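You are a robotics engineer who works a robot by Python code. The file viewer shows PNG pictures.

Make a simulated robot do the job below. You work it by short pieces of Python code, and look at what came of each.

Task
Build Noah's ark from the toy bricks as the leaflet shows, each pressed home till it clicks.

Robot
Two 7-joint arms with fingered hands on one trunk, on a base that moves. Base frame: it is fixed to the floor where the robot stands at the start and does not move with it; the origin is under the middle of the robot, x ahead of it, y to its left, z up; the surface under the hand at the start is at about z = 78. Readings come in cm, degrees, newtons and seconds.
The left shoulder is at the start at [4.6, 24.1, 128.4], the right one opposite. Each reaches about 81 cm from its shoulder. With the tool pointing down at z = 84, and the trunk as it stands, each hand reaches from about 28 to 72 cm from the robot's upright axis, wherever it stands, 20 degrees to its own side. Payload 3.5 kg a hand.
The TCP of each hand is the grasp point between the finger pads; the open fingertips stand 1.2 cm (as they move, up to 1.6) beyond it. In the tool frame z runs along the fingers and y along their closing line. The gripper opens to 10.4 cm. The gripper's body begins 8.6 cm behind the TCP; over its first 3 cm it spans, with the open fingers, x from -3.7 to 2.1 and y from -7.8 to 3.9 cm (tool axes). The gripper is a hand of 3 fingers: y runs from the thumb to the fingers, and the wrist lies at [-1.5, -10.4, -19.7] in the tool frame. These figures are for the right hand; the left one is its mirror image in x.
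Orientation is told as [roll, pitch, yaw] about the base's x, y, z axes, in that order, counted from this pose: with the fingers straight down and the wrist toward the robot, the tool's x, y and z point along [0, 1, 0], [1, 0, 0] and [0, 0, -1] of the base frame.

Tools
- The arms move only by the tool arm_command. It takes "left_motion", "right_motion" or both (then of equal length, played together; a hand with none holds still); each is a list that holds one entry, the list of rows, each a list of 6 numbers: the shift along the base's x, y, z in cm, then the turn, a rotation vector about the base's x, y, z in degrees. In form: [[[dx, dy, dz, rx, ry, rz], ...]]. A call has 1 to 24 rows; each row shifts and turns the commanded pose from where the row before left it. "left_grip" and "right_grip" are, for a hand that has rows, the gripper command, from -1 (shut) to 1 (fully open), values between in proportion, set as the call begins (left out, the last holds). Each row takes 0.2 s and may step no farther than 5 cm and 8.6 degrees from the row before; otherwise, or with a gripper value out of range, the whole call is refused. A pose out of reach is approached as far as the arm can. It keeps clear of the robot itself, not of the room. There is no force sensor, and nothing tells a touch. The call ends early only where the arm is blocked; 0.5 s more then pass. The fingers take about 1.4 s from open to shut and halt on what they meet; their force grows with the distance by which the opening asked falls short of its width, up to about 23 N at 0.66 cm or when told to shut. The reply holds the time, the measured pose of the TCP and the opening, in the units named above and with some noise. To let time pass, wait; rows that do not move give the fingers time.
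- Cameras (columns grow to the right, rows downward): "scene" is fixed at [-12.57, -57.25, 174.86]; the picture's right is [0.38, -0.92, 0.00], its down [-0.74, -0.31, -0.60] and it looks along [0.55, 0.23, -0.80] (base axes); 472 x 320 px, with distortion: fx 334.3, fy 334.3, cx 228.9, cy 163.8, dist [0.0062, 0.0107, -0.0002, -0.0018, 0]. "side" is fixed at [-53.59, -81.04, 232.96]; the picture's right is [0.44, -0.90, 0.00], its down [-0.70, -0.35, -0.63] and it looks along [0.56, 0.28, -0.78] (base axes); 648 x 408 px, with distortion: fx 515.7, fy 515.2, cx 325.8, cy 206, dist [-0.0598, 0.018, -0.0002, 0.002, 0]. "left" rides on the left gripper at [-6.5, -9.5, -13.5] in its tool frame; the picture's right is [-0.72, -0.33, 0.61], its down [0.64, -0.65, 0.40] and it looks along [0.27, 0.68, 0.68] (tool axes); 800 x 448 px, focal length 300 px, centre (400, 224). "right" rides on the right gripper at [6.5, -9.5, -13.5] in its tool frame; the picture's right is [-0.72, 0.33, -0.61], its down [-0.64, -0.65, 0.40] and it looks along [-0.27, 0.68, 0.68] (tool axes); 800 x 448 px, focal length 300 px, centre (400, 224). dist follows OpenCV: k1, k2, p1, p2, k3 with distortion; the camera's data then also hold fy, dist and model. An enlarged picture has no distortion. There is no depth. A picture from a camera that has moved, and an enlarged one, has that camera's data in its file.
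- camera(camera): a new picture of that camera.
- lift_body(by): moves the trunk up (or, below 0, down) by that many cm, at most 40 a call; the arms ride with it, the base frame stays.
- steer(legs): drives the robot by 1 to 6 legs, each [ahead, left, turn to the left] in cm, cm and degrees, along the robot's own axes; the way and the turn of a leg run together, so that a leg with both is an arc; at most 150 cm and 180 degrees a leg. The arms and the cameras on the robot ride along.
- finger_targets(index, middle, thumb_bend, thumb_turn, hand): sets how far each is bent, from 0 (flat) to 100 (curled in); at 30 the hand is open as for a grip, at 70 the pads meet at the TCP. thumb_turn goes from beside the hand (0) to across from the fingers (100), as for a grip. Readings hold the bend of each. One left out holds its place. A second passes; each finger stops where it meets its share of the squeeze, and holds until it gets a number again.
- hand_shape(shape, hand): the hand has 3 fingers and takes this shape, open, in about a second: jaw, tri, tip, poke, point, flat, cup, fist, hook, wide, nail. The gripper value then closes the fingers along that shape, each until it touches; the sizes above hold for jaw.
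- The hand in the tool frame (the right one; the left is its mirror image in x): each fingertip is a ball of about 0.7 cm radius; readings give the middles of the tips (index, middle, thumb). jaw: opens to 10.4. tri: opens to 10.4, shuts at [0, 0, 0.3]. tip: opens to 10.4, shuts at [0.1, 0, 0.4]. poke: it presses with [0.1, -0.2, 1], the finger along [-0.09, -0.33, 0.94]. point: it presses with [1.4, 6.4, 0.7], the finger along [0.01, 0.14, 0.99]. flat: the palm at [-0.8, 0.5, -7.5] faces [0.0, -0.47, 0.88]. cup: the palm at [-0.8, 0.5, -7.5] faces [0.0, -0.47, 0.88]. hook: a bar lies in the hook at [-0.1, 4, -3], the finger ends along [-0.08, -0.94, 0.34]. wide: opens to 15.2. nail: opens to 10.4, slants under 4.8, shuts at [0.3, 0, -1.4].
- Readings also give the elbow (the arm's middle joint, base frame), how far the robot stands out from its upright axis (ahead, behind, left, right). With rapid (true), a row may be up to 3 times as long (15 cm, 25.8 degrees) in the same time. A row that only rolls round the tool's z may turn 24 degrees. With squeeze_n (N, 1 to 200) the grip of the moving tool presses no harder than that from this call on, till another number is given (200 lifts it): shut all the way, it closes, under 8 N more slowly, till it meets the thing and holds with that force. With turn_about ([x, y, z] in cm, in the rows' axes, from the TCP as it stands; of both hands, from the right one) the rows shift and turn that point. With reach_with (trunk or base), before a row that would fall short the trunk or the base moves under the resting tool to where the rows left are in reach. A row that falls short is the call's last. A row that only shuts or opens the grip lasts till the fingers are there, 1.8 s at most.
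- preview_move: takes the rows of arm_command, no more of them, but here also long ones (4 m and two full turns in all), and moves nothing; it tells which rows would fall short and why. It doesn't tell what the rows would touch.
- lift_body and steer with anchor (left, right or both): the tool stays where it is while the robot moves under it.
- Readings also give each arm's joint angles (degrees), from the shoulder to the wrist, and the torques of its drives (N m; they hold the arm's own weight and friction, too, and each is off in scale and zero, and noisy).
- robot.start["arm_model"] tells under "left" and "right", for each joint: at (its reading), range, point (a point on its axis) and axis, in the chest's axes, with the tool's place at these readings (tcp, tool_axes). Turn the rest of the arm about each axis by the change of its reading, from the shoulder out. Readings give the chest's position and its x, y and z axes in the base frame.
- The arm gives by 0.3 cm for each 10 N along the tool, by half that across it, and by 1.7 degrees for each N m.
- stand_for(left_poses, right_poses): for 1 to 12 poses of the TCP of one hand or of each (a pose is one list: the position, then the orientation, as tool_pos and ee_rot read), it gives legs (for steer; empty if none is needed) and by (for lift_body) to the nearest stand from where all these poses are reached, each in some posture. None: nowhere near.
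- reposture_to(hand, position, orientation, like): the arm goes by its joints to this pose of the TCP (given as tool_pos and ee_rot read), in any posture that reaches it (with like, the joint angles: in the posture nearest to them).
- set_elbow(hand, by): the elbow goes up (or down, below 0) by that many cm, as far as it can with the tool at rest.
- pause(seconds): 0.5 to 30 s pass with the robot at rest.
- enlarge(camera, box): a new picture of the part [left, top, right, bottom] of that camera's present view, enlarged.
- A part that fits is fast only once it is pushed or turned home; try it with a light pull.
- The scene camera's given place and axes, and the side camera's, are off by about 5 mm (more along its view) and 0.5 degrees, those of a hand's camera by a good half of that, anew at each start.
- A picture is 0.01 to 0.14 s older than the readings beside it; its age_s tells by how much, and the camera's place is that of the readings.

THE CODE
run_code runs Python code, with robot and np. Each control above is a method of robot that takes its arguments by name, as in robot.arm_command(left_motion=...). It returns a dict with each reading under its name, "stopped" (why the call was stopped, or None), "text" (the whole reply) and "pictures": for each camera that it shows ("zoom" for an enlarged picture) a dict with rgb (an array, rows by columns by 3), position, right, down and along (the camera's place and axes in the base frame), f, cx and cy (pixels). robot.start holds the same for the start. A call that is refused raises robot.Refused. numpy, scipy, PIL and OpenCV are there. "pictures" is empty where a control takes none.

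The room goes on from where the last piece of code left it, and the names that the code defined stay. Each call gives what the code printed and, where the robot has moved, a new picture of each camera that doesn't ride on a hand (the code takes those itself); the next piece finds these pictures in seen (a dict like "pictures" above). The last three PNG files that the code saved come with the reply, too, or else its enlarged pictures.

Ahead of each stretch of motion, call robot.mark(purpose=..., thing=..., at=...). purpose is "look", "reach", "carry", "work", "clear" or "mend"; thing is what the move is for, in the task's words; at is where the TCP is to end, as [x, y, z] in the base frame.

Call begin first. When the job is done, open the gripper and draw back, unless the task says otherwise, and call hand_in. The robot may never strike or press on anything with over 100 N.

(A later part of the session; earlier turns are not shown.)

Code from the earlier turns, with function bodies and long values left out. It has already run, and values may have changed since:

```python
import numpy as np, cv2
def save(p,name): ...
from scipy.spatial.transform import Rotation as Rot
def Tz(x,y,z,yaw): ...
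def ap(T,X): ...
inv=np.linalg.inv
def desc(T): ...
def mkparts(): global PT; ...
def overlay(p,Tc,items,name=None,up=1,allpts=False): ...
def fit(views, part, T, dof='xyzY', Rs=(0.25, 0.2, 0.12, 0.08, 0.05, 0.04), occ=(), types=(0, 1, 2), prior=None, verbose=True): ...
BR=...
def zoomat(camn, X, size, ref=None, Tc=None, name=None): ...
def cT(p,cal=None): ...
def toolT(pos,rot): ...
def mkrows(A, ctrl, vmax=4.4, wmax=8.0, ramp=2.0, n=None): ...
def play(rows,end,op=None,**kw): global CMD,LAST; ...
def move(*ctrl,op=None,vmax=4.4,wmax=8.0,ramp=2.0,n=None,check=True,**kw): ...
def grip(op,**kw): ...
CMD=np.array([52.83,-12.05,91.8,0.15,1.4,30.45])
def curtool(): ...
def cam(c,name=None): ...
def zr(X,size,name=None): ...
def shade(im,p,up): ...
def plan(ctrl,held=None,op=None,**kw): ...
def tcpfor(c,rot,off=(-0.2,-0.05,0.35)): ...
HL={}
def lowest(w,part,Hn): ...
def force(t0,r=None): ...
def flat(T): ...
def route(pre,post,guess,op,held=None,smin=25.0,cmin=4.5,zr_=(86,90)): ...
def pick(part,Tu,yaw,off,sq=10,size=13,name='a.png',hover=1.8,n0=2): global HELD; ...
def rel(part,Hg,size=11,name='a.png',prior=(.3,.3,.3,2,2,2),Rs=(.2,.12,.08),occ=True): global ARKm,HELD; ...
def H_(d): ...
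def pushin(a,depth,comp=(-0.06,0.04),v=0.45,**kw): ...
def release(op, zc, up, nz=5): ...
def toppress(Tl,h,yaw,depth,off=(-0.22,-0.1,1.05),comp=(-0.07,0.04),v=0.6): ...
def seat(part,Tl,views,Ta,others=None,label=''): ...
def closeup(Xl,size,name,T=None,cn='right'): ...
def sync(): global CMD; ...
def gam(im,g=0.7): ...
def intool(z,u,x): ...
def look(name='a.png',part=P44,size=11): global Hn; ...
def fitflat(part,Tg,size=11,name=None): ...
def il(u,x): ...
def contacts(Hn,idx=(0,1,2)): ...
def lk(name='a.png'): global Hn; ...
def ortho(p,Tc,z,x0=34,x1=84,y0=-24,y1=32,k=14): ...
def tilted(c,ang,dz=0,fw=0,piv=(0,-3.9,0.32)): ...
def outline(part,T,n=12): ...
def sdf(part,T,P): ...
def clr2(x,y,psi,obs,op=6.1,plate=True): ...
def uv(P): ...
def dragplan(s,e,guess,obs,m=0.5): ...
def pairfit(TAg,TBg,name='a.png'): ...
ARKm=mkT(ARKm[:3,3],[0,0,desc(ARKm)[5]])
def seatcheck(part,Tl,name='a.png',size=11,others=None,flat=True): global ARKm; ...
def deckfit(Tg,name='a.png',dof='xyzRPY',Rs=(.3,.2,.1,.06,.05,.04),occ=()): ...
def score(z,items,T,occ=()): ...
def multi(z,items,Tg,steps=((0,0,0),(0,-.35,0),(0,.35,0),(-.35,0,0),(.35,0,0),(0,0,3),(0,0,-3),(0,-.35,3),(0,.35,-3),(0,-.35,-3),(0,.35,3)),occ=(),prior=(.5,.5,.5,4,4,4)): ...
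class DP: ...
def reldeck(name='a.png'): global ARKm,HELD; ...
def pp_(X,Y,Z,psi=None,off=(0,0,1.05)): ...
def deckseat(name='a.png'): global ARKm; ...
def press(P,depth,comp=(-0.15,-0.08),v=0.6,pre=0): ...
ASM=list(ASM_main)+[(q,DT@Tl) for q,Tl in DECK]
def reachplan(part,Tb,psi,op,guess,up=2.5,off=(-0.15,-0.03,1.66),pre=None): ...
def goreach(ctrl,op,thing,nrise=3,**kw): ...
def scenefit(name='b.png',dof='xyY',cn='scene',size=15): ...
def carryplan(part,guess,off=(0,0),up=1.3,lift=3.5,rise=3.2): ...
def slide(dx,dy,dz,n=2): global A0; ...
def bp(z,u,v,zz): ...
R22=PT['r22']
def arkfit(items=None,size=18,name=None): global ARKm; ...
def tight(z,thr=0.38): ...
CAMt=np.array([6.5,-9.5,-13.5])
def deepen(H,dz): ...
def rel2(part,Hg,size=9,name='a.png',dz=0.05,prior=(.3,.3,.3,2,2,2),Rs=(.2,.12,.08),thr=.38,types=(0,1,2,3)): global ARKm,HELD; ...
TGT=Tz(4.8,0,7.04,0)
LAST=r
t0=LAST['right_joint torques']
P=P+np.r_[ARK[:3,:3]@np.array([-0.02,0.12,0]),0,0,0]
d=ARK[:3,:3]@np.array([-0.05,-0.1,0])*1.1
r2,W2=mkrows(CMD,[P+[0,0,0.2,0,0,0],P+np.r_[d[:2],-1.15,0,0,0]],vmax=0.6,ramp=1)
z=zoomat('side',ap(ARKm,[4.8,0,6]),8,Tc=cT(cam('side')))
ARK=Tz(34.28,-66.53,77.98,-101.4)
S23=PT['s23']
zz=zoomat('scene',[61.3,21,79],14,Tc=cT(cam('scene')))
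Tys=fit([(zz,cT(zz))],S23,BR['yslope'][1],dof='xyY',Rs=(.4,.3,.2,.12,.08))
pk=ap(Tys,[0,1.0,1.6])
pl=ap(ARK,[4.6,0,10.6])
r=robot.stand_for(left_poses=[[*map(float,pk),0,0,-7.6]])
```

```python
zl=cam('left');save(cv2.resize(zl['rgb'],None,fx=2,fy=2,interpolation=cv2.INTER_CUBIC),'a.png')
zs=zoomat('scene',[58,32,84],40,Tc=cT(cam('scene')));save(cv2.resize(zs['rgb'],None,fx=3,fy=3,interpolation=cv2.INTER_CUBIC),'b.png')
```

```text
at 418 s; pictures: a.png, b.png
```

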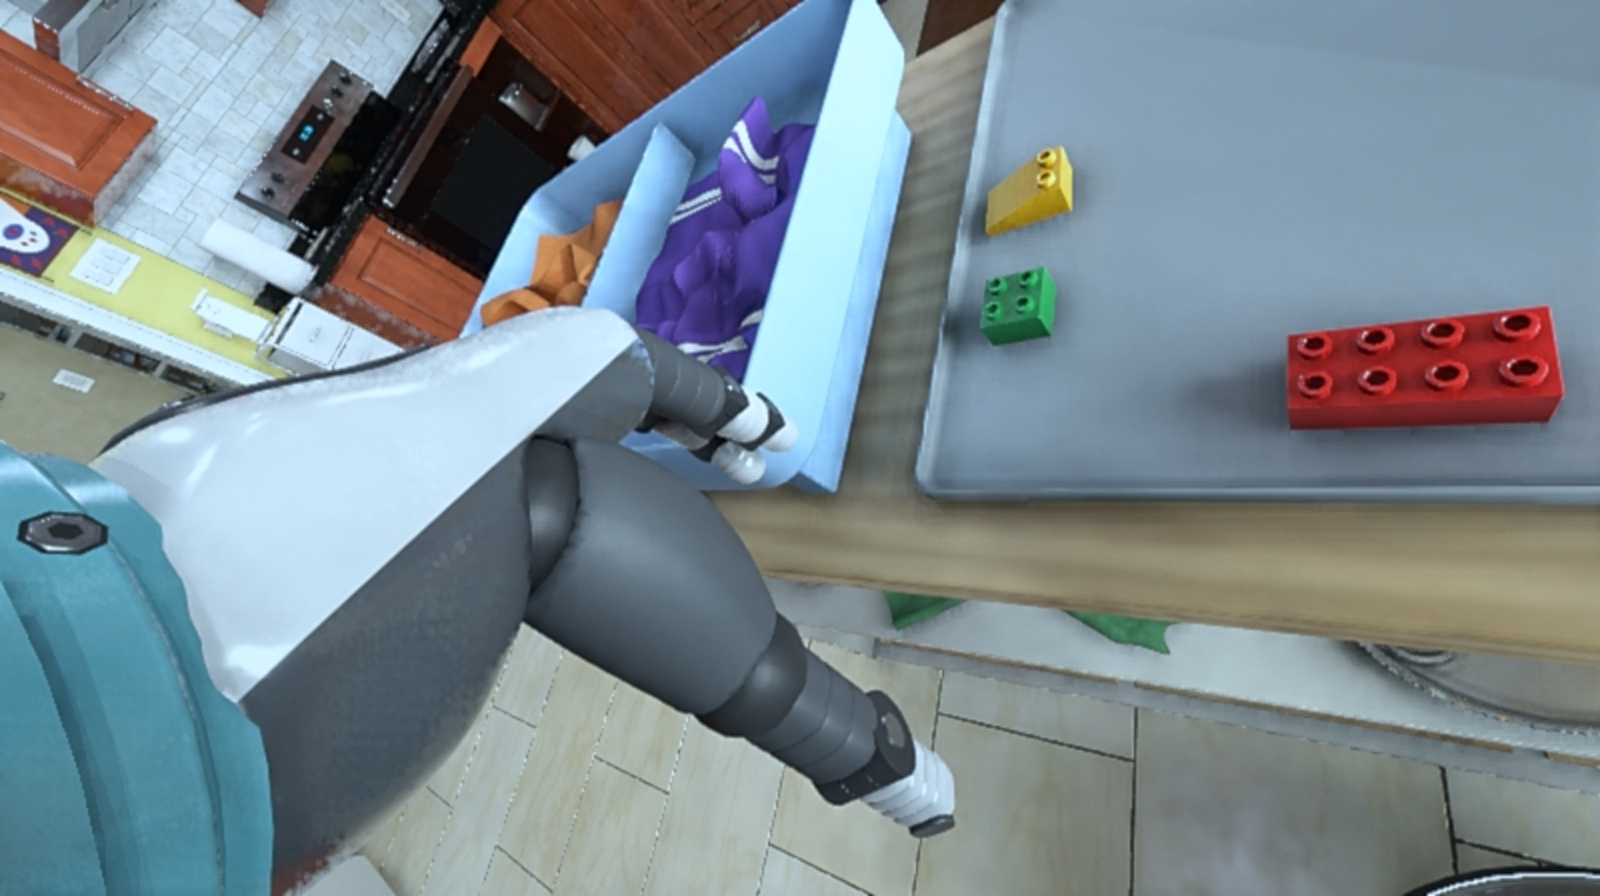

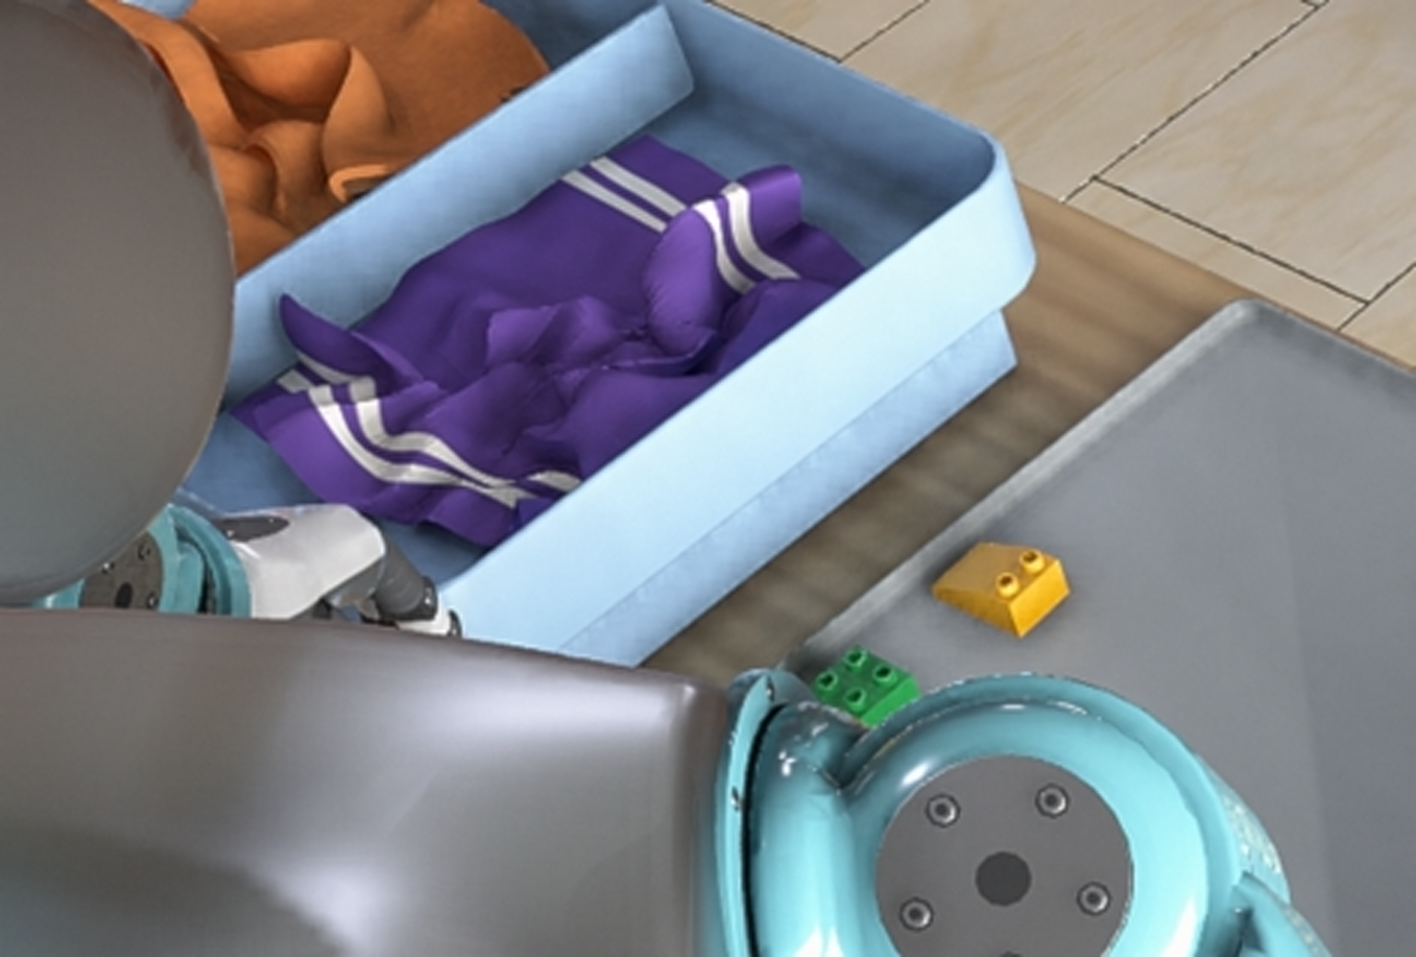

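```python
b0=bp(zs,1016/3,364/3,77.95);b1=bp(zs,645/3,662/3,77.95);print('foot',np.round(b0,1),np.round(b1,1))
u_=(b0-b1)/np.linalg.norm(b0-b1);nb=np.array([-u_[1],u_[0],0])
print('foot n',b0@nb, 'left cam foot',[round(bp(zl,u/2,v/2,77.95)@nb,1) for u,v in [(910,135),(835,490)]])
for zz in (84,86,88,90,92):
    print(zz,[round(bp(zs,u/3,v/3,zz)@nb,1) for u,v in [(940,210),(480,555)]],[round(bp(zl,u/2,v/2,zz)@nb,1) for u,v in [(845,20),(745,380)]])
gp=tcpfor(ap(Tys,[0,0,0.04]),[0,0,-7.8],(0.6,-0.05,1.5));print(gp)
camp=ap(toolT(gp[:3],gp[3:]),CAMt);print('camera',camp,camp@nb)
```

```text
foot [74.6 29.1 78. ] [52.3 33.  78. ]
foot n 41.39374096491604 left cam foot [np.float64(41.4), np.float64(41.6)]
84 [np.float64(45.3), np.float64(45.4)] [np.float64(45.5), np.float64(45.3)]
86 [np.float64(43.0), np.float64(43.1)] [np.float64(43.0), np.float64(42.9)]
88 [np.float64(40.7), np.float64(40.8)] [np.float64(40.6), np.float64(40.5)]
90 [np.float64(38.5), np.float64(38.6)] [np.float64(38.1), np.float64(38.0)]
92 [np.float64(36.2), np.float64(36.3)] [np.float64(35.7), np.float64(35.6)]
[61.28293944 20.38022534 79.88003189  0.          0.         -7.8       ]
camera [52.75298618 28.10938424 93.38003189] 36.667752509603844
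at 418 s; pictures: none, as the robot has not moved
```

```python
def prev(Ws):
    rows=[];Ws=[np.array(CMD,float)]+[np.array([w[0],w[1],w[2],0,0,w[3]],float) for w in Ws]
    for a_,b_ in zip(Ws[:-1],Ws[1:]):
        dr=(Rot.from_euler('xyz',b_[3:],degrees=True)*Rot.from_euler('xyz',a_[3:],degrees=True).inv()).as_rotvec(degrees=True);rows.append([float(x) for x in np.r_[b_[:3]-a_[:3],dr]])
    return robot.preview_move(right_motion=[rows])['text'].split('\n')[0][:260]
pre=[[32.6,-71,91,-11],[43,-48,90.5,-4],[50,-33,88,-1],[56,-18,86,-2],[60,10,85,-6],[61.3,20.4,79.9,-7.8],[61.3,20.4,82,-7.8]]
for (x,y) in [(60,8),(58,2),(56,-3),(60,-3)]:
    for p1,p2 in [(-97.8,82.2),(-70,110),(82.2,-97.8),(110,-70)]:
        mid=(p1+p2)/2
        Ws=pre+[[x,y,82,p1],[x,y,79.9,p1],[x,y,83,p1],[x,y,83,mid],[x,y,83,p2],[x,y,79.9,p2],[x,y,83,p2]]
        print((x,y),p1,p2,prev(Ws))
```

```text
(60, 8) -97.8 82.2 every row is in reach
(60, 8) -70 110 every row is in reach
(60, 8) 82.2 -97.8 right hand would fall short: row 12, 14 (row 12: joint 2, 6 at its end (1 is at the shoulder); short by 0.1 cm and 12.0 degrees; another posture of the arm reaches the last pose; with reach_with the robot looks for a place from which the rows are in reach)
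(60, 8) 110 -70 every row is in reach
(58, 2) -97.8 82.2 right hand would fall short: row 8, 9, 10, 11 (row 8: the arm would meet the robot's body; short by 5.7 cm and 28.0 degrees; another posture of the arm reaches the last pose; with reach_with the robot looks for a place from which the rows are in reach)
(58, 2) -70 110 right hand would fall short: row 8, 10, 11 (row 8: the arm would meet the robot's body; short by 1.9 cm and 6.0 degrees; another posture of the arm reaches the last pose; with reach_with the robot looks for a place from which the rows are in reach)
(58, 2) 82.2 -97.8 right hand would fall short: row 12, 13, 14 (row 12: the arm would meet the robot's body; short by 0.0 cm and 38.0 degrees; another posture of the arm reaches the last pose; with reach_with the robot looks for a place from which the rows are in reach)
(58, 2) 110 -70 right hand would fall short: row 12, 14 (row 12: the arm would meet the robot's body; short by 0.0 cm and 10.0 degrees; another posture of the arm reaches the last pose; with reach_with the robot looks for a place from which the rows are in reach)
(56, -3) -97.8 82.2 right hand would fall short: row 8, 9, 10, 11 (row 8: the arm would meet the robot's body; short by 9.5 cm and 36.0 degrees; another posture of the arm reaches the last pose; with reach_with the robot looks for a place from which the rows are in reach)
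(56, -3) -70 110 right hand would fall short: row 8, 9, 10, 11 (row 8: the arm would meet the robot's body; short by 4.4 cm and 12.0 degrees; another posture of the arm reaches the last pose; with reach_with the robot looks for a place from which the rows are in reach)
(56, -3) 82.2 -97.8 right hand would fall short: row 12, 13, 14 (row 12: the arm would meet the robot's body; short by 0.0 cm and 42.0 degrees; another posture of the arm reaches the last pose; with reach_with the robot looks for a place from which the rows are in reach)
(56, -3) 110 -70 right hand would fall short: row 12, 13, 14 (row 12: the arm would meet the robot's body; short by 0.0 cm and 13.0 degrees; another posture of the arm reaches the last pose; with reach_with the robot looks for a place from which the rows are in reach)
(60, -3) -97.8 82.2 right hand would fall short: row 8, 9, 10, 11 (row 8: the arm would meet the robot's body; short by 4.3 cm and 16.0 degrees; another posture of the arm reaches the last pose; with reach_with the robot looks for a place from which the rows are in reach)
(60, -3) -70 110 every row is in reach
(60, -3) 82.2 -97.8 right hand would fall short: row 12, 13, 14 (row 12: the arm would meet the robot's body; short by 0.0 cm and 18.0 degrees; another posture of the arm reaches the last pose; with reach_with the robot looks for a place from which the rows are in reach)
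(60, -3) 110 -70 every row is in reach
at 418 s; pictures: scene, side
```

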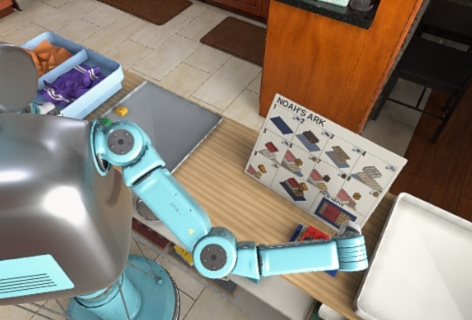

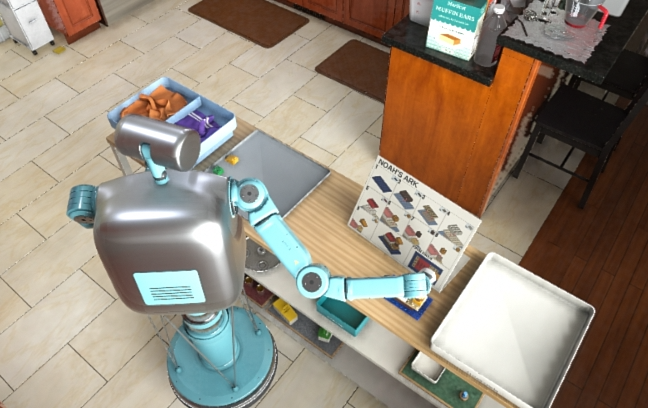

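```python
x,y,p1,p2=62,6,-68,112
print(prev(pre+[[x,y,82,p1],[x,y,79.9,p1],[x,y,83,p1],[x,y,83,22],[x,y,83,p2],[x,y,79.9,p2],[x,y,83,p2],[55,-15,87,60],[47,-33,90,20],[40,-52,93,0],[33.3,-71.2,92,-11.4],[33.3,-71.2,88.5,-11.4]]))
yb=desc(Tys)[5]
ctrl,g,ok=reachplan(S23,Tys,yb-180,4.9,[[41,-50,91.5,-3],[50,-32,88.5,0],[57,-10,86.5,-3]],up=2.2,off=(0.6,-0.05,1.52))
print(g,ap(inv(Tys),g[:3]))
```

```text
every row is in reach
[[44.4, -43.6, 91.4, -7.0], [54.6, -27.9, 88.4, -4.3], [57.1, -10.0, 86.5, -5.6]]
rows 26 swd min/max 25.0 53.1 at [ 53.4 -27.3  88.6   0.    0.   -5. ] leaflet 4.5 at [ 51.7 -31.2  89.2   0.    0.   -5.2]
every row is in reach
[[32.6, -71.0, 87.2, -11.5], [32.6, -71.0, 88.3, -11.5], [33.2, -69.6, 90.8, -11.3], [34.9, -65.7, 91.1, -10.6], [36.6, -61.8, 91.2, -10.0], [38.3, -57.8, 91.2, -9.3], [40.1, -53.9, 91.2, -8.7], [41.9, -50.1, 91.1, -8.1], [43.7, -46.2, 90.9, -7.4], [45.7, -42.4, 90.6, -6.8], [47.8, -38.7, 90.3, -6.2], [49.8, -34.9, 89.7, -5.7], [51.7, -31.2, 89.2, -5.2], [53.4, -27.3, 88.6, -5.0], [54.7, -23.2, 88.0, -4.9], [55.6, -19.1, 87.5, -5.0], [56.4, -14.9, 87.1, -5.3], [57.0, -10.7, 86.7, -5.5], [57.6, -6.4, 86.4, -5.8], [58.2, -2.2, 86.1, -6.1], [58.8, 2.0, 85.8, -6.5], [59.3, 6.3, 85.5, -6.8], [59.9, 10.5, 85.2, -7.1], [60.5, 14.7, 84.6, -7.4], [61.1, 18.8, 83.5, -7.6], [61.3, 20.4, 81.0, -7.8], [61.3, 20.4, 79.9, -7.8]]
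[61.28335919 20.38020322 79.9         0.          0.         -7.76      ] [-0.04998496  0.60000125  1.55996811]
at 418 s; pictures: scene, side
```

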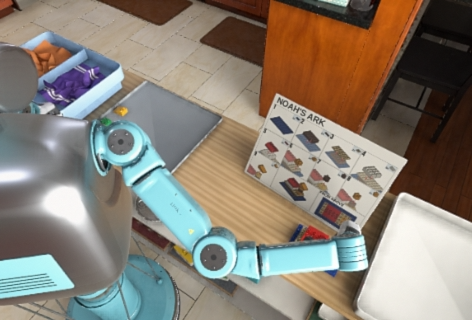

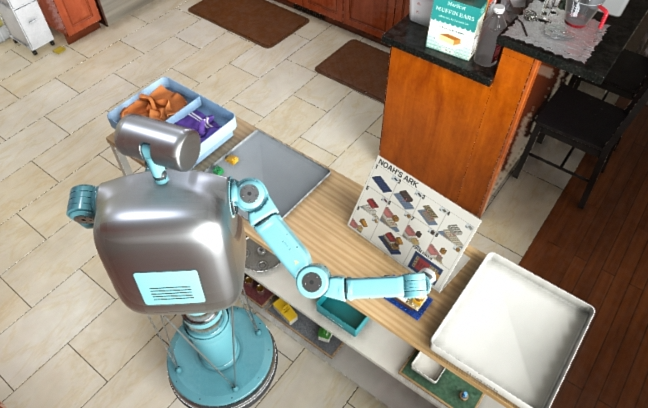

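```python
ctrl2=ctrl[:-3]+[g+[0,0,5.3,0,0,0],g+[0,0,3.4,0,0,0],g+[0,0,2.2,0,0,0]]
goreach(ctrl2,4.9,'yellow slope',nrise=3,vmax=4.7,squeeze_n=200)
Tb,Hn=fitflat(S23,Tys,size=10,name='a.png')
Ts=scenefit('b.png')
```

```text
stopped: None | clock=419.0 tool_pos=[32.45, -70.97, 90.58] ee_rot=[0.1, 0.0, -11.9] opening=0.01 fingertips=[[0.55, 0.62, 0.38], [-1.15, 0.16, 0.26], [0.07, -0.21, 0.27]] joint angles=[-51.9, 28.9, 103.3, 63.8, 82.5, -78.2, -52.1] elbow=[11.78, -44.54, 106.88]
   cmd [ 32.56 -71.    90.65   0.     0.   -11.5 ] meas-cmd [-0.11  0.03 -0.07  0.1   0.   -0.4 ]
stopped: None | clock=424.3 tool_pos=[61.19, 20.65, 82.12] ee_rot=[-0.1, -0.1, -8.1] opening=4.86 fingertips=[[0.63, 3.11, 0.41], [-1.07, 3.15, 0.43], [0.09, -3.35, 0.28]] joint angles=[51.2, -2.1, -40.3, 69.4, -10.7, -94.3, 71.9] elbow=[39.69, -4.98, 97.43]
   cmd [61.28 20.38 82.1   0.    0.   -7.76] meas-cmd [-0.09  0.27  0.02 -0.1  -0.1  -0.34]
[ 61.36  21.01  78.32  -1.03  -0.58 172.63] n 124 med px 0.3 sd [0.026 0.02  0.038 0.507 0.418 0.277]
   in tool [  0.39   0.11   3.8  178.87   0.68 -90.73]
   ark [  34.25  -66.55   77.98    0.      0.   -101.3 ] n 1539 med 0.29 sd [0.003 0.003 0.037]
at 424 s; pictures: scene, side, a.png, b.png
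```

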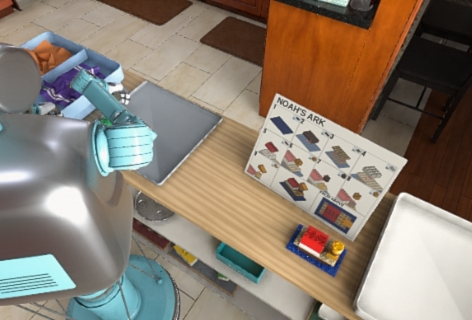

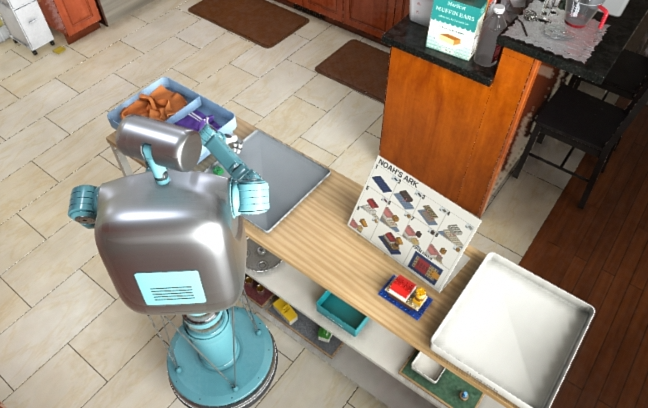

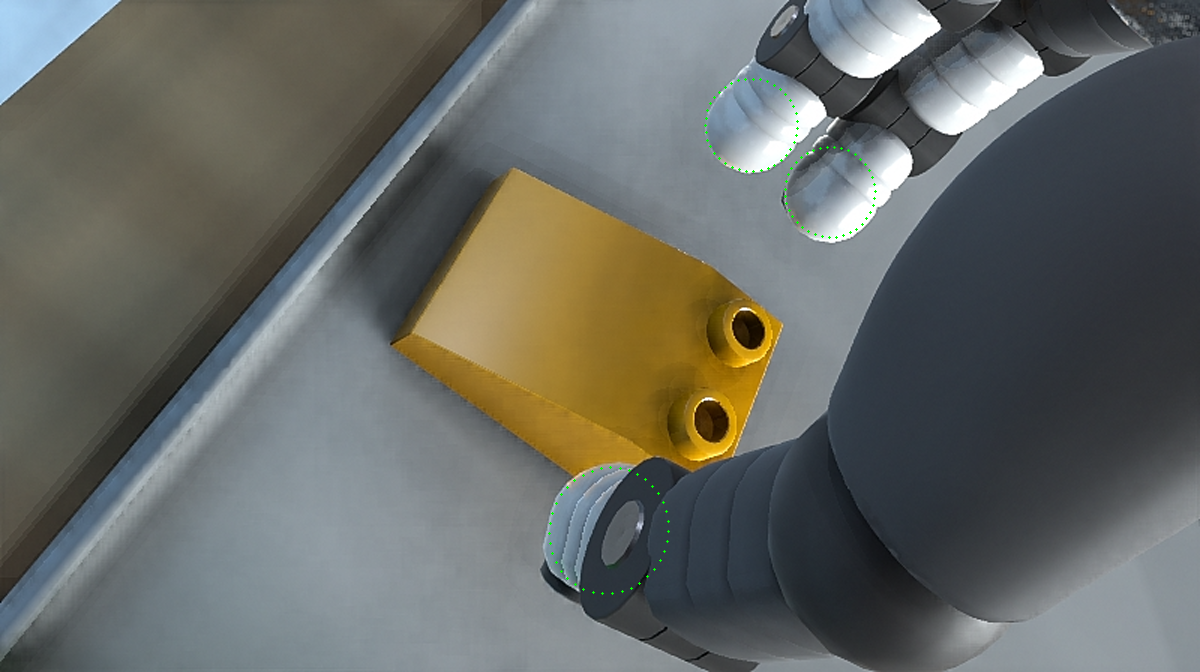

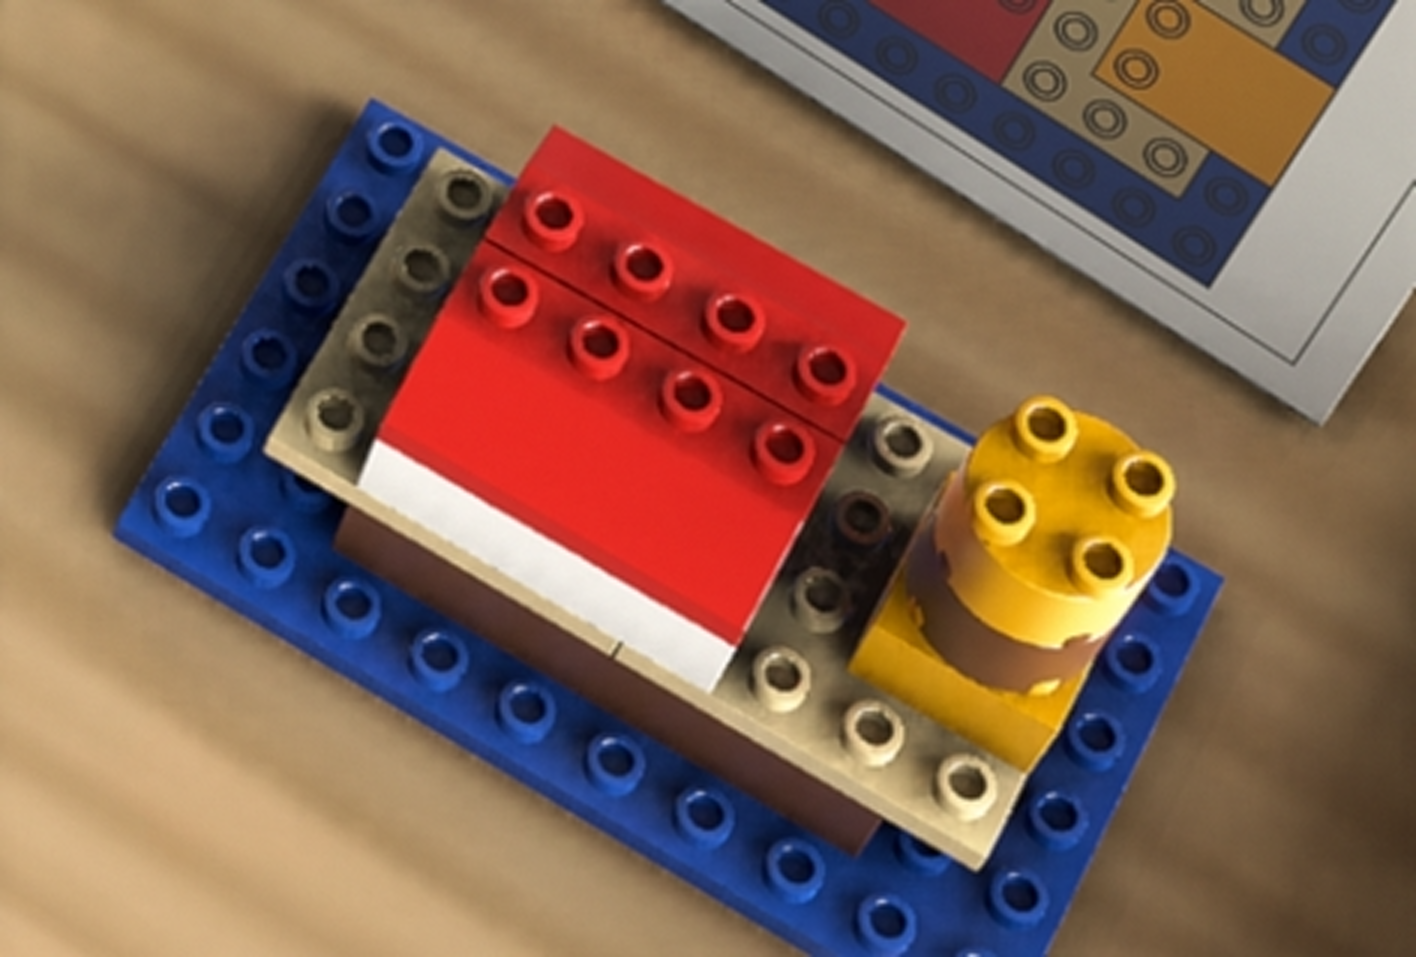

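```python
d=curtool()[:3,:3]@np.array([-0.14,0.14,2.22]);g=CMD+np.r_[d,0,0,0.5]
move(g,n=3,ramp=1.0)
grip(0,squeeze_n=7)
cam('right');z=zr(ap(Tb,[0,0,1]),9);zt=tight(z);HL['z']=z
T=fit([(zt,cT(z))],S23,Tb,dof='xyzY',types=(0,1),prior=(.5,.5,.1,5,5,5),Rs=(.3,.2,.12,.08))
T=fit([(zt,cT(z))],S23,T,dof='xyzRPY',types=(0,1,2,3),prior=(.5,.5,.5,5,5,5),Rs=(.08,.05,.04));HELD=inv(curtool())@T;print(desc(HELD))
save(shade(overlay(zt,cT(z),[(S23,T)],None,2),zt,2),'a.png')
sd=np.array([62,6,CMD[2]+0.05,0,0,-68.])
ctrl=[CMD+[0,0,1.5,0,0,0],CMD+[0,-1.5,2.2,0,0,-5],sd+[0,1.5,2.2,0,0,5],sd+[0,0,1.5,0,0,0],sd+[0,0,0.3,0,0,0]]
s_,c_,ok,W=plan(ctrl,held=(S23,HELD));print([np.round(np.r_[w[:2],w[5],lowest(w,S23,HELD)[0]],1).tolist() for w in W])
```

```text
stopped: None | clock=425.4 tool_pos=[61.33, 20.31, 79.79] ee_rot=[-0.1, 0.0, -7.4] opening=4.86 fingertips=[[0.63, 3.11, 0.41], [-1.07, 3.15, 0.43], [0.09, -3.35, 0.28]] joint angles=[49.8, -1.9, -40.5, 66.8, -11.1, -90.4, 72.7] elbow=[39.42, -5.06, 97.07]
   cmd [61.41 20.22 79.88  0.    0.   -7.26] meas-cmd [-0.08  0.09 -0.09 -0.1   0.   -0.14]
stopped: None | clock=427.0 tool_pos=[61.35, 20.31, 79.81] ee_rot=[-0.1, 0.0, -7.4] opening=2.7 fingertips=[[0.51, 2.02, 0.41], [-1.09, 2.0, 0.4], [-0.03, -2.17, 0.33]] joint angles=[49.8, -1.9, -40.5, 66.9, -11.1, -90.4, 72.7] elbow=[39.42, -5.06, 97.07]
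   cmd [61.41 20.22 79.88  0.    0.   -7.26] meas-cmd [-0.06  0.09 -0.07 -0.1   0.   -0.14]
[ 61.28  20.94  78.35  -1.03  -0.58 171.7 ] n 87 med px 0.36 sd [0.033 0.026 0.052 0.309]
[ 61.25  20.94  78.38  -0.19  -0.93 171.19] n 112 med px 0.28 sd [0.029 0.019 0.038 0.526 0.37  0.319]
[  0.61  -0.18   1.43 179.71   0.93 -88.59]
rows 10 swd min/max 50.2 51.4 at [ 61.6  14.9  82.    0.    0.  -29.6] leaflet 37.0 at [ 62.    6.   80.2   0.    0.  -68. ]
every row is in reach
[[61.4, 20.2, -7.3, 78.4], [61.4, 20.0, -8.0, 79.5], [61.5, 18.5, -13.9, 80.3], [61.5, 16.7, -21.8, 80.5], [61.6, 14.9, -29.6, 80.6], [61.7, 13.1, -37.5, 80.6], [61.8, 11.4, -45.3, 80.6], [61.9, 9.6, -53.2, 80.5], [62.0, 7.8, -61.0, 80.3], [62.0, 6.3, -66.9, 79.7], [62.0, 6.0, -68.0, 78.8]]
at 427 s; pictures: scene, side, a.png
```

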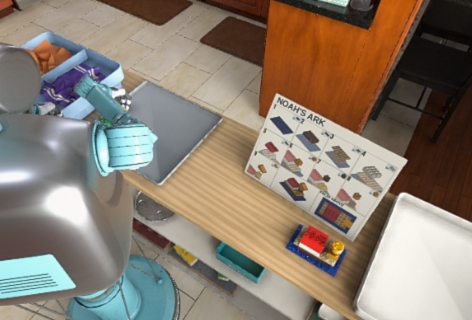

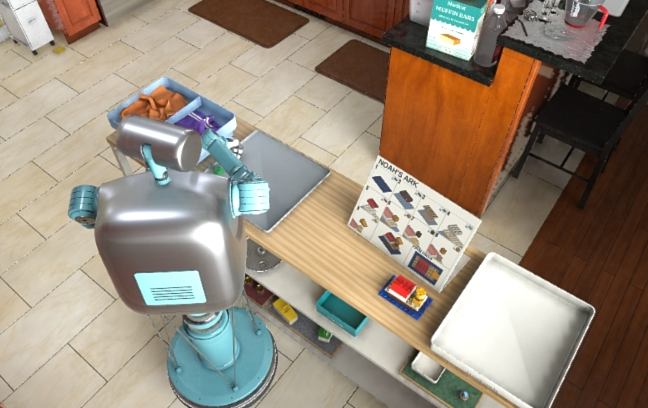

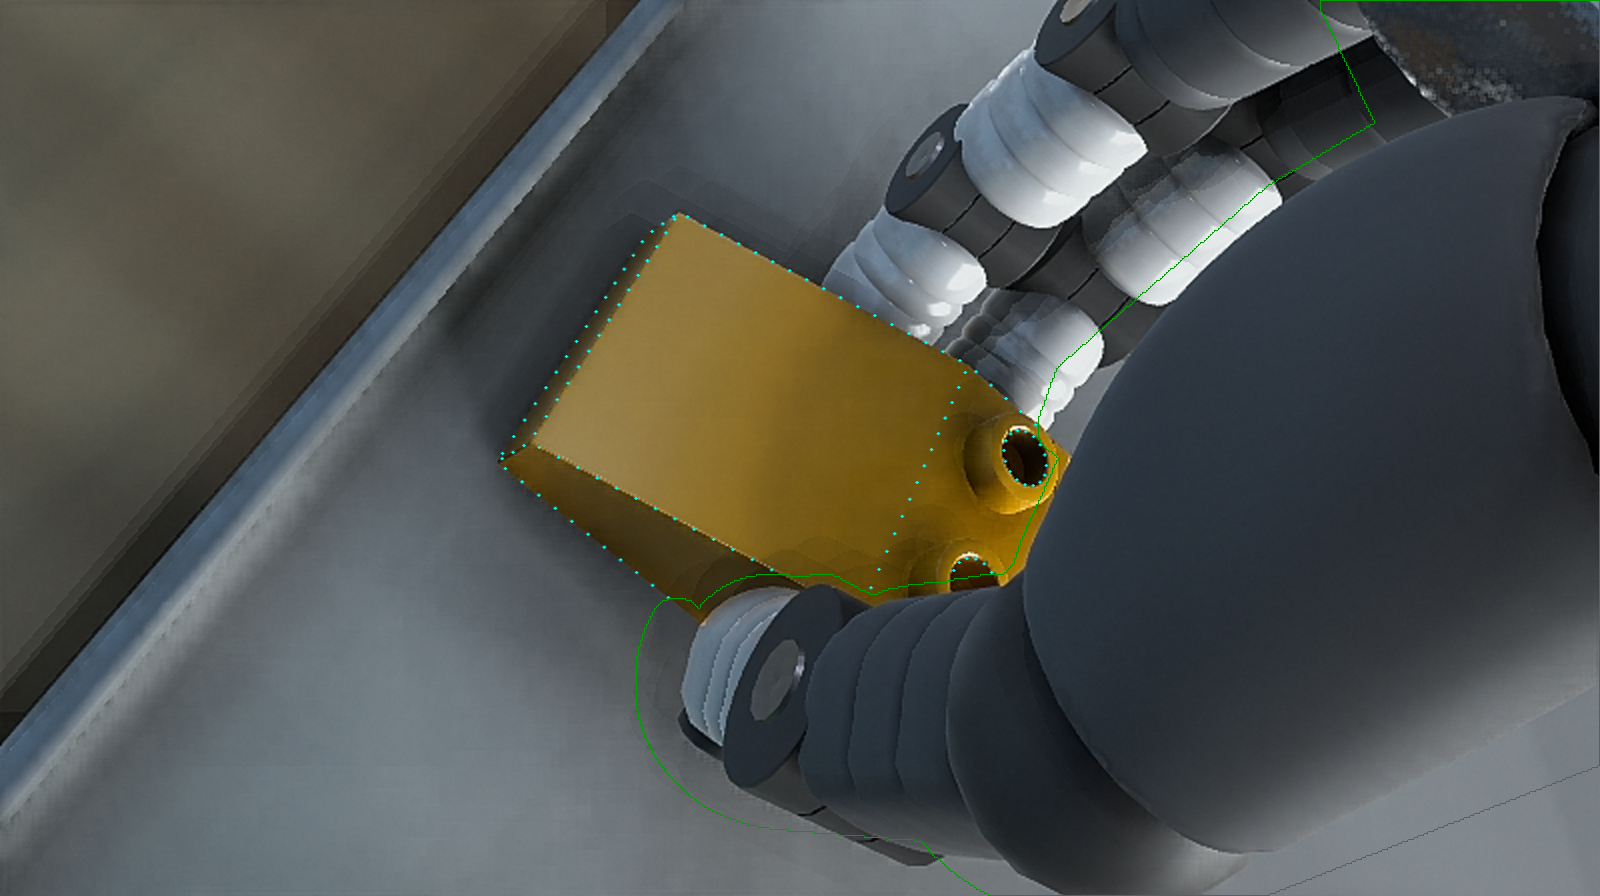

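```python
robot.mark(purpose='carry',thing='yellow slope',at=[62,6,79.9])
r1,W=mkrows(CMD,ctrl);r2,W2=mkrows(W[-1],[sd-[0,0,0.08,0,0,0]],n=2,ramp=.5)
play(r1+r2,W2[-1])
cam('right');Tg=curtool()@HELD;z=zr(ap(Tg,[0,0,1]),9);zt=tight(z)
T=fit([(zt,cT(z))],S23,Tg,dof='xyzRPY',types=(0,1),prior=(.5,.5,.5,5,5,5),Rs=(.2,.12,.08,.05,.04));print(desc(inv(curtool())@T))
save(shade(overlay(zt,cT(z),[(S23,T)],None,2),zt,2),'a.png')
if abs(T[2,3]-78.38)<0.25:
    grip(4.9)
    Tb,Hn=fitflat(S23,T,size=10,name='b.png')
```

```text
stopped: None | clock=429.7 tool_pos=[61.87, 6.24, 79.72] ee_rot=[0.1, -0.2, -68.0] opening=2.79 fingertips=[[0.51, 2.02, 0.41], [-1.09, 2.0, 0.4], [0.06, -2.26, 0.35]] joint angles=[44.4, -7.9, -12.6, 66.6, -36.5, -114.7, 100.9] elbow=[36.91, -4.39, 95.85]
   cmd [ 62.     6.    79.85   0.     0.   -68.  ] meas-cmd [-0.13  0.24 -0.13  0.1  -0.2   0.  ]
[ 62.35   6.64  78.28  -0.07  -0.44 110.82] n 76 med px 0.25 sd [0.013 0.04  0.043 0.493 0.547 0.355]
[   0.59   -0.2     1.44 -179.97    0.64  -88.82]
stopped: None | clock=431.1 tool_pos=[61.85, 6.24, 79.71] ee_rot=[0.1, -0.1, -67.9] opening=4.84 fingertips=[[0.57, 3.18, 0.44], [-1.09, 3.24, 0.38], [-0.02, -3.32, 0.26]] joint angles=[44.4, -7.9, -12.7, 66.7, -36.5, -114.7, 100.8] elbow=[36.91, -4.39, 95.85]
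   cmd [ 62.     6.    79.85   0.     0.   -68.  ] meas-cmd [-0.15  0.24 -0.14  0.1  -0.1   0.1 ]
[ 62.33   6.65  78.29  -0.04  -0.27 111.05] n 103 med px 0.25 sd [0.009 0.035 0.044 0.471 0.486 0.296]
   in tool [   0.6    -0.2     1.42 -179.94    0.36  -88.95]
at 431 s; pictures: scene, side, a.png, b.png
```

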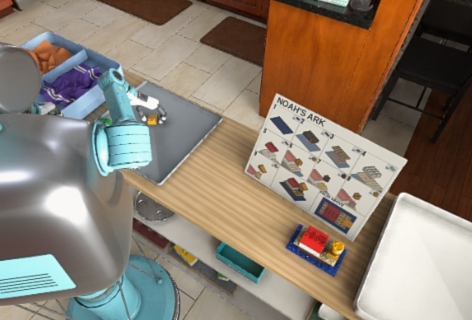

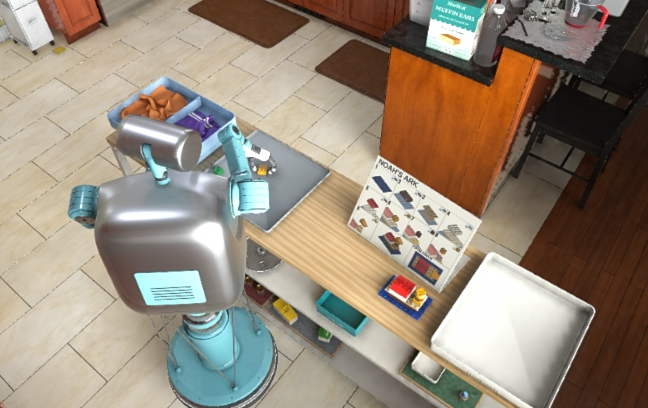

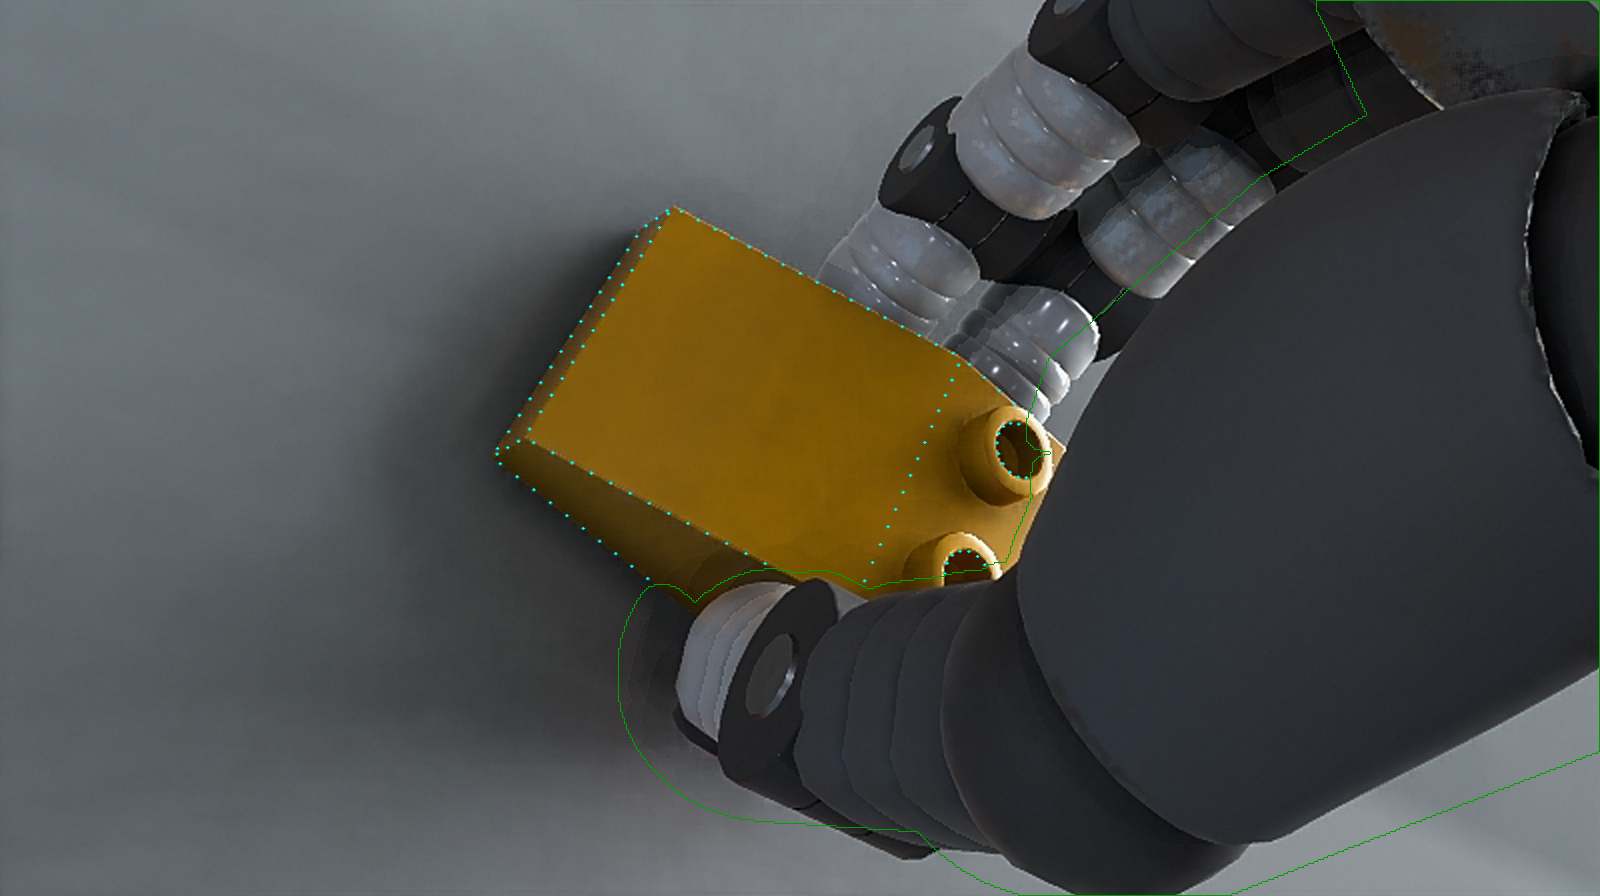

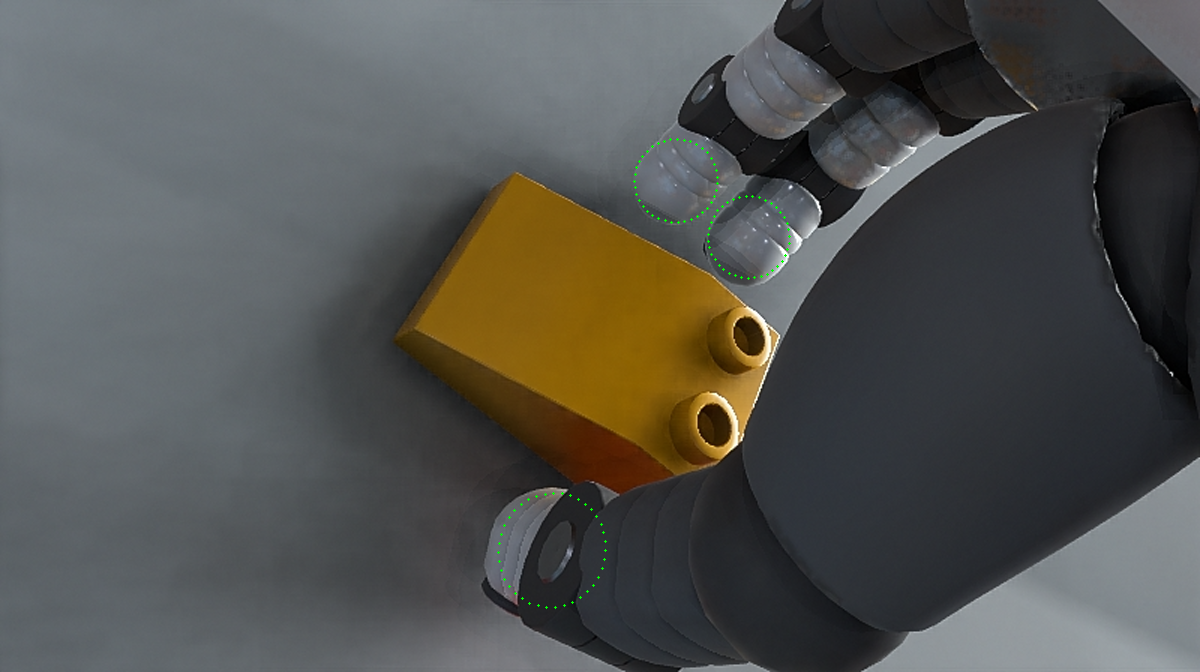

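```python
zz=zoomat('scene',Tb[:3,3]+[0,0,1],12,Tc=cT(cam('scene')))
Tsn=fit([(zz,cT(zz))],S23,Tz(Tb[0,3],Tb[1,3],78.34,desc(Tb)[5]),dof='xyY',Rs=(.3,.2,.12,.08))
Tm=Tz((Tb[0,3]+Tsn[0,3])/2,(Tb[1,3]+Tsn[1,3])/2,78.38,desc(Tb)[5])
g=tcpfor(Tm[:3,3],[0,0,desc(Tb)[5]],(-0.82,-0.05,1.52));print(g,ap(inv(Tm),g[:3]))
u=np.r_[g[:2],82.5,0,0,CMD[5]]
r1,W=mkrows(CMD,[CMD+[0,0,1.5,0,0,0],u],n=3,ramp=1)
w=np.array([0.4,0.8]+[1]*10+[0.8,0.4]);w=w/w.sum()*(g[5]-CMD[5]);r2=[[0.,0.,0.,0.,0.,float(a)] for a in w];print(w.max())
e=np.r_[u[:5],g[5]];r3,W3=mkrows(e,[g+[0,0,2.0,0,0,0]],n=1)
t=robot.preview_move(right_motion=[r1+r2+r3])['text'].split('\n')[0];print(t)
if t.startswith('every row'):
    robot.mark(purpose='reach',thing='yellow slope',at=[round(v,1) for v in g[:3]])
    play(r1+r2+r3,W3[-1])
    Tb,Hn=fitflat(S23,Tm,size=10,name='a.png')
```

```text
[ 62.36   6.5   78.34   0.     0.   110.78] n 178 med px 0.27 sd [0.018 0.013 0.443]
[ 61.56308039   6.32734542  79.9          0.           0.         111.05      ] [0.05 0.82 1.52]
14.439516129032258
every row is in reach
stopped: None | clock=435.2 tool_pos=[61.47, 6.41, 81.84] ee_rot=[0.2, -0.2, 111.1] opening=4.84 fingertips=[[0.59, 3.15, 0.45], [-1.09, 3.24, 0.38], [-0.02, -3.32, 0.26]] joint angles=[48.8, 32.0, -31.9, 73.3, 77.2, -81.6, -64.6] elbow=[46.36, -21.73, 99.85]
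   cmd [ 61.56   6.33  81.9    0.     0.   111.05] meas-cmd [-0.09  0.08 -0.06  0.2  -0.2   0.05]
[ 62.38   6.5   78.35   0.27  -0.25 111.42] n 117 med px 0.36 sd [0.011 0.041 0.053 0.392 0.37  0.272]
   in tool [  -0.89   -0.26    3.48 -179.93    0.04   89.68]
at 435 s; pictures: scene, side, a.png
```

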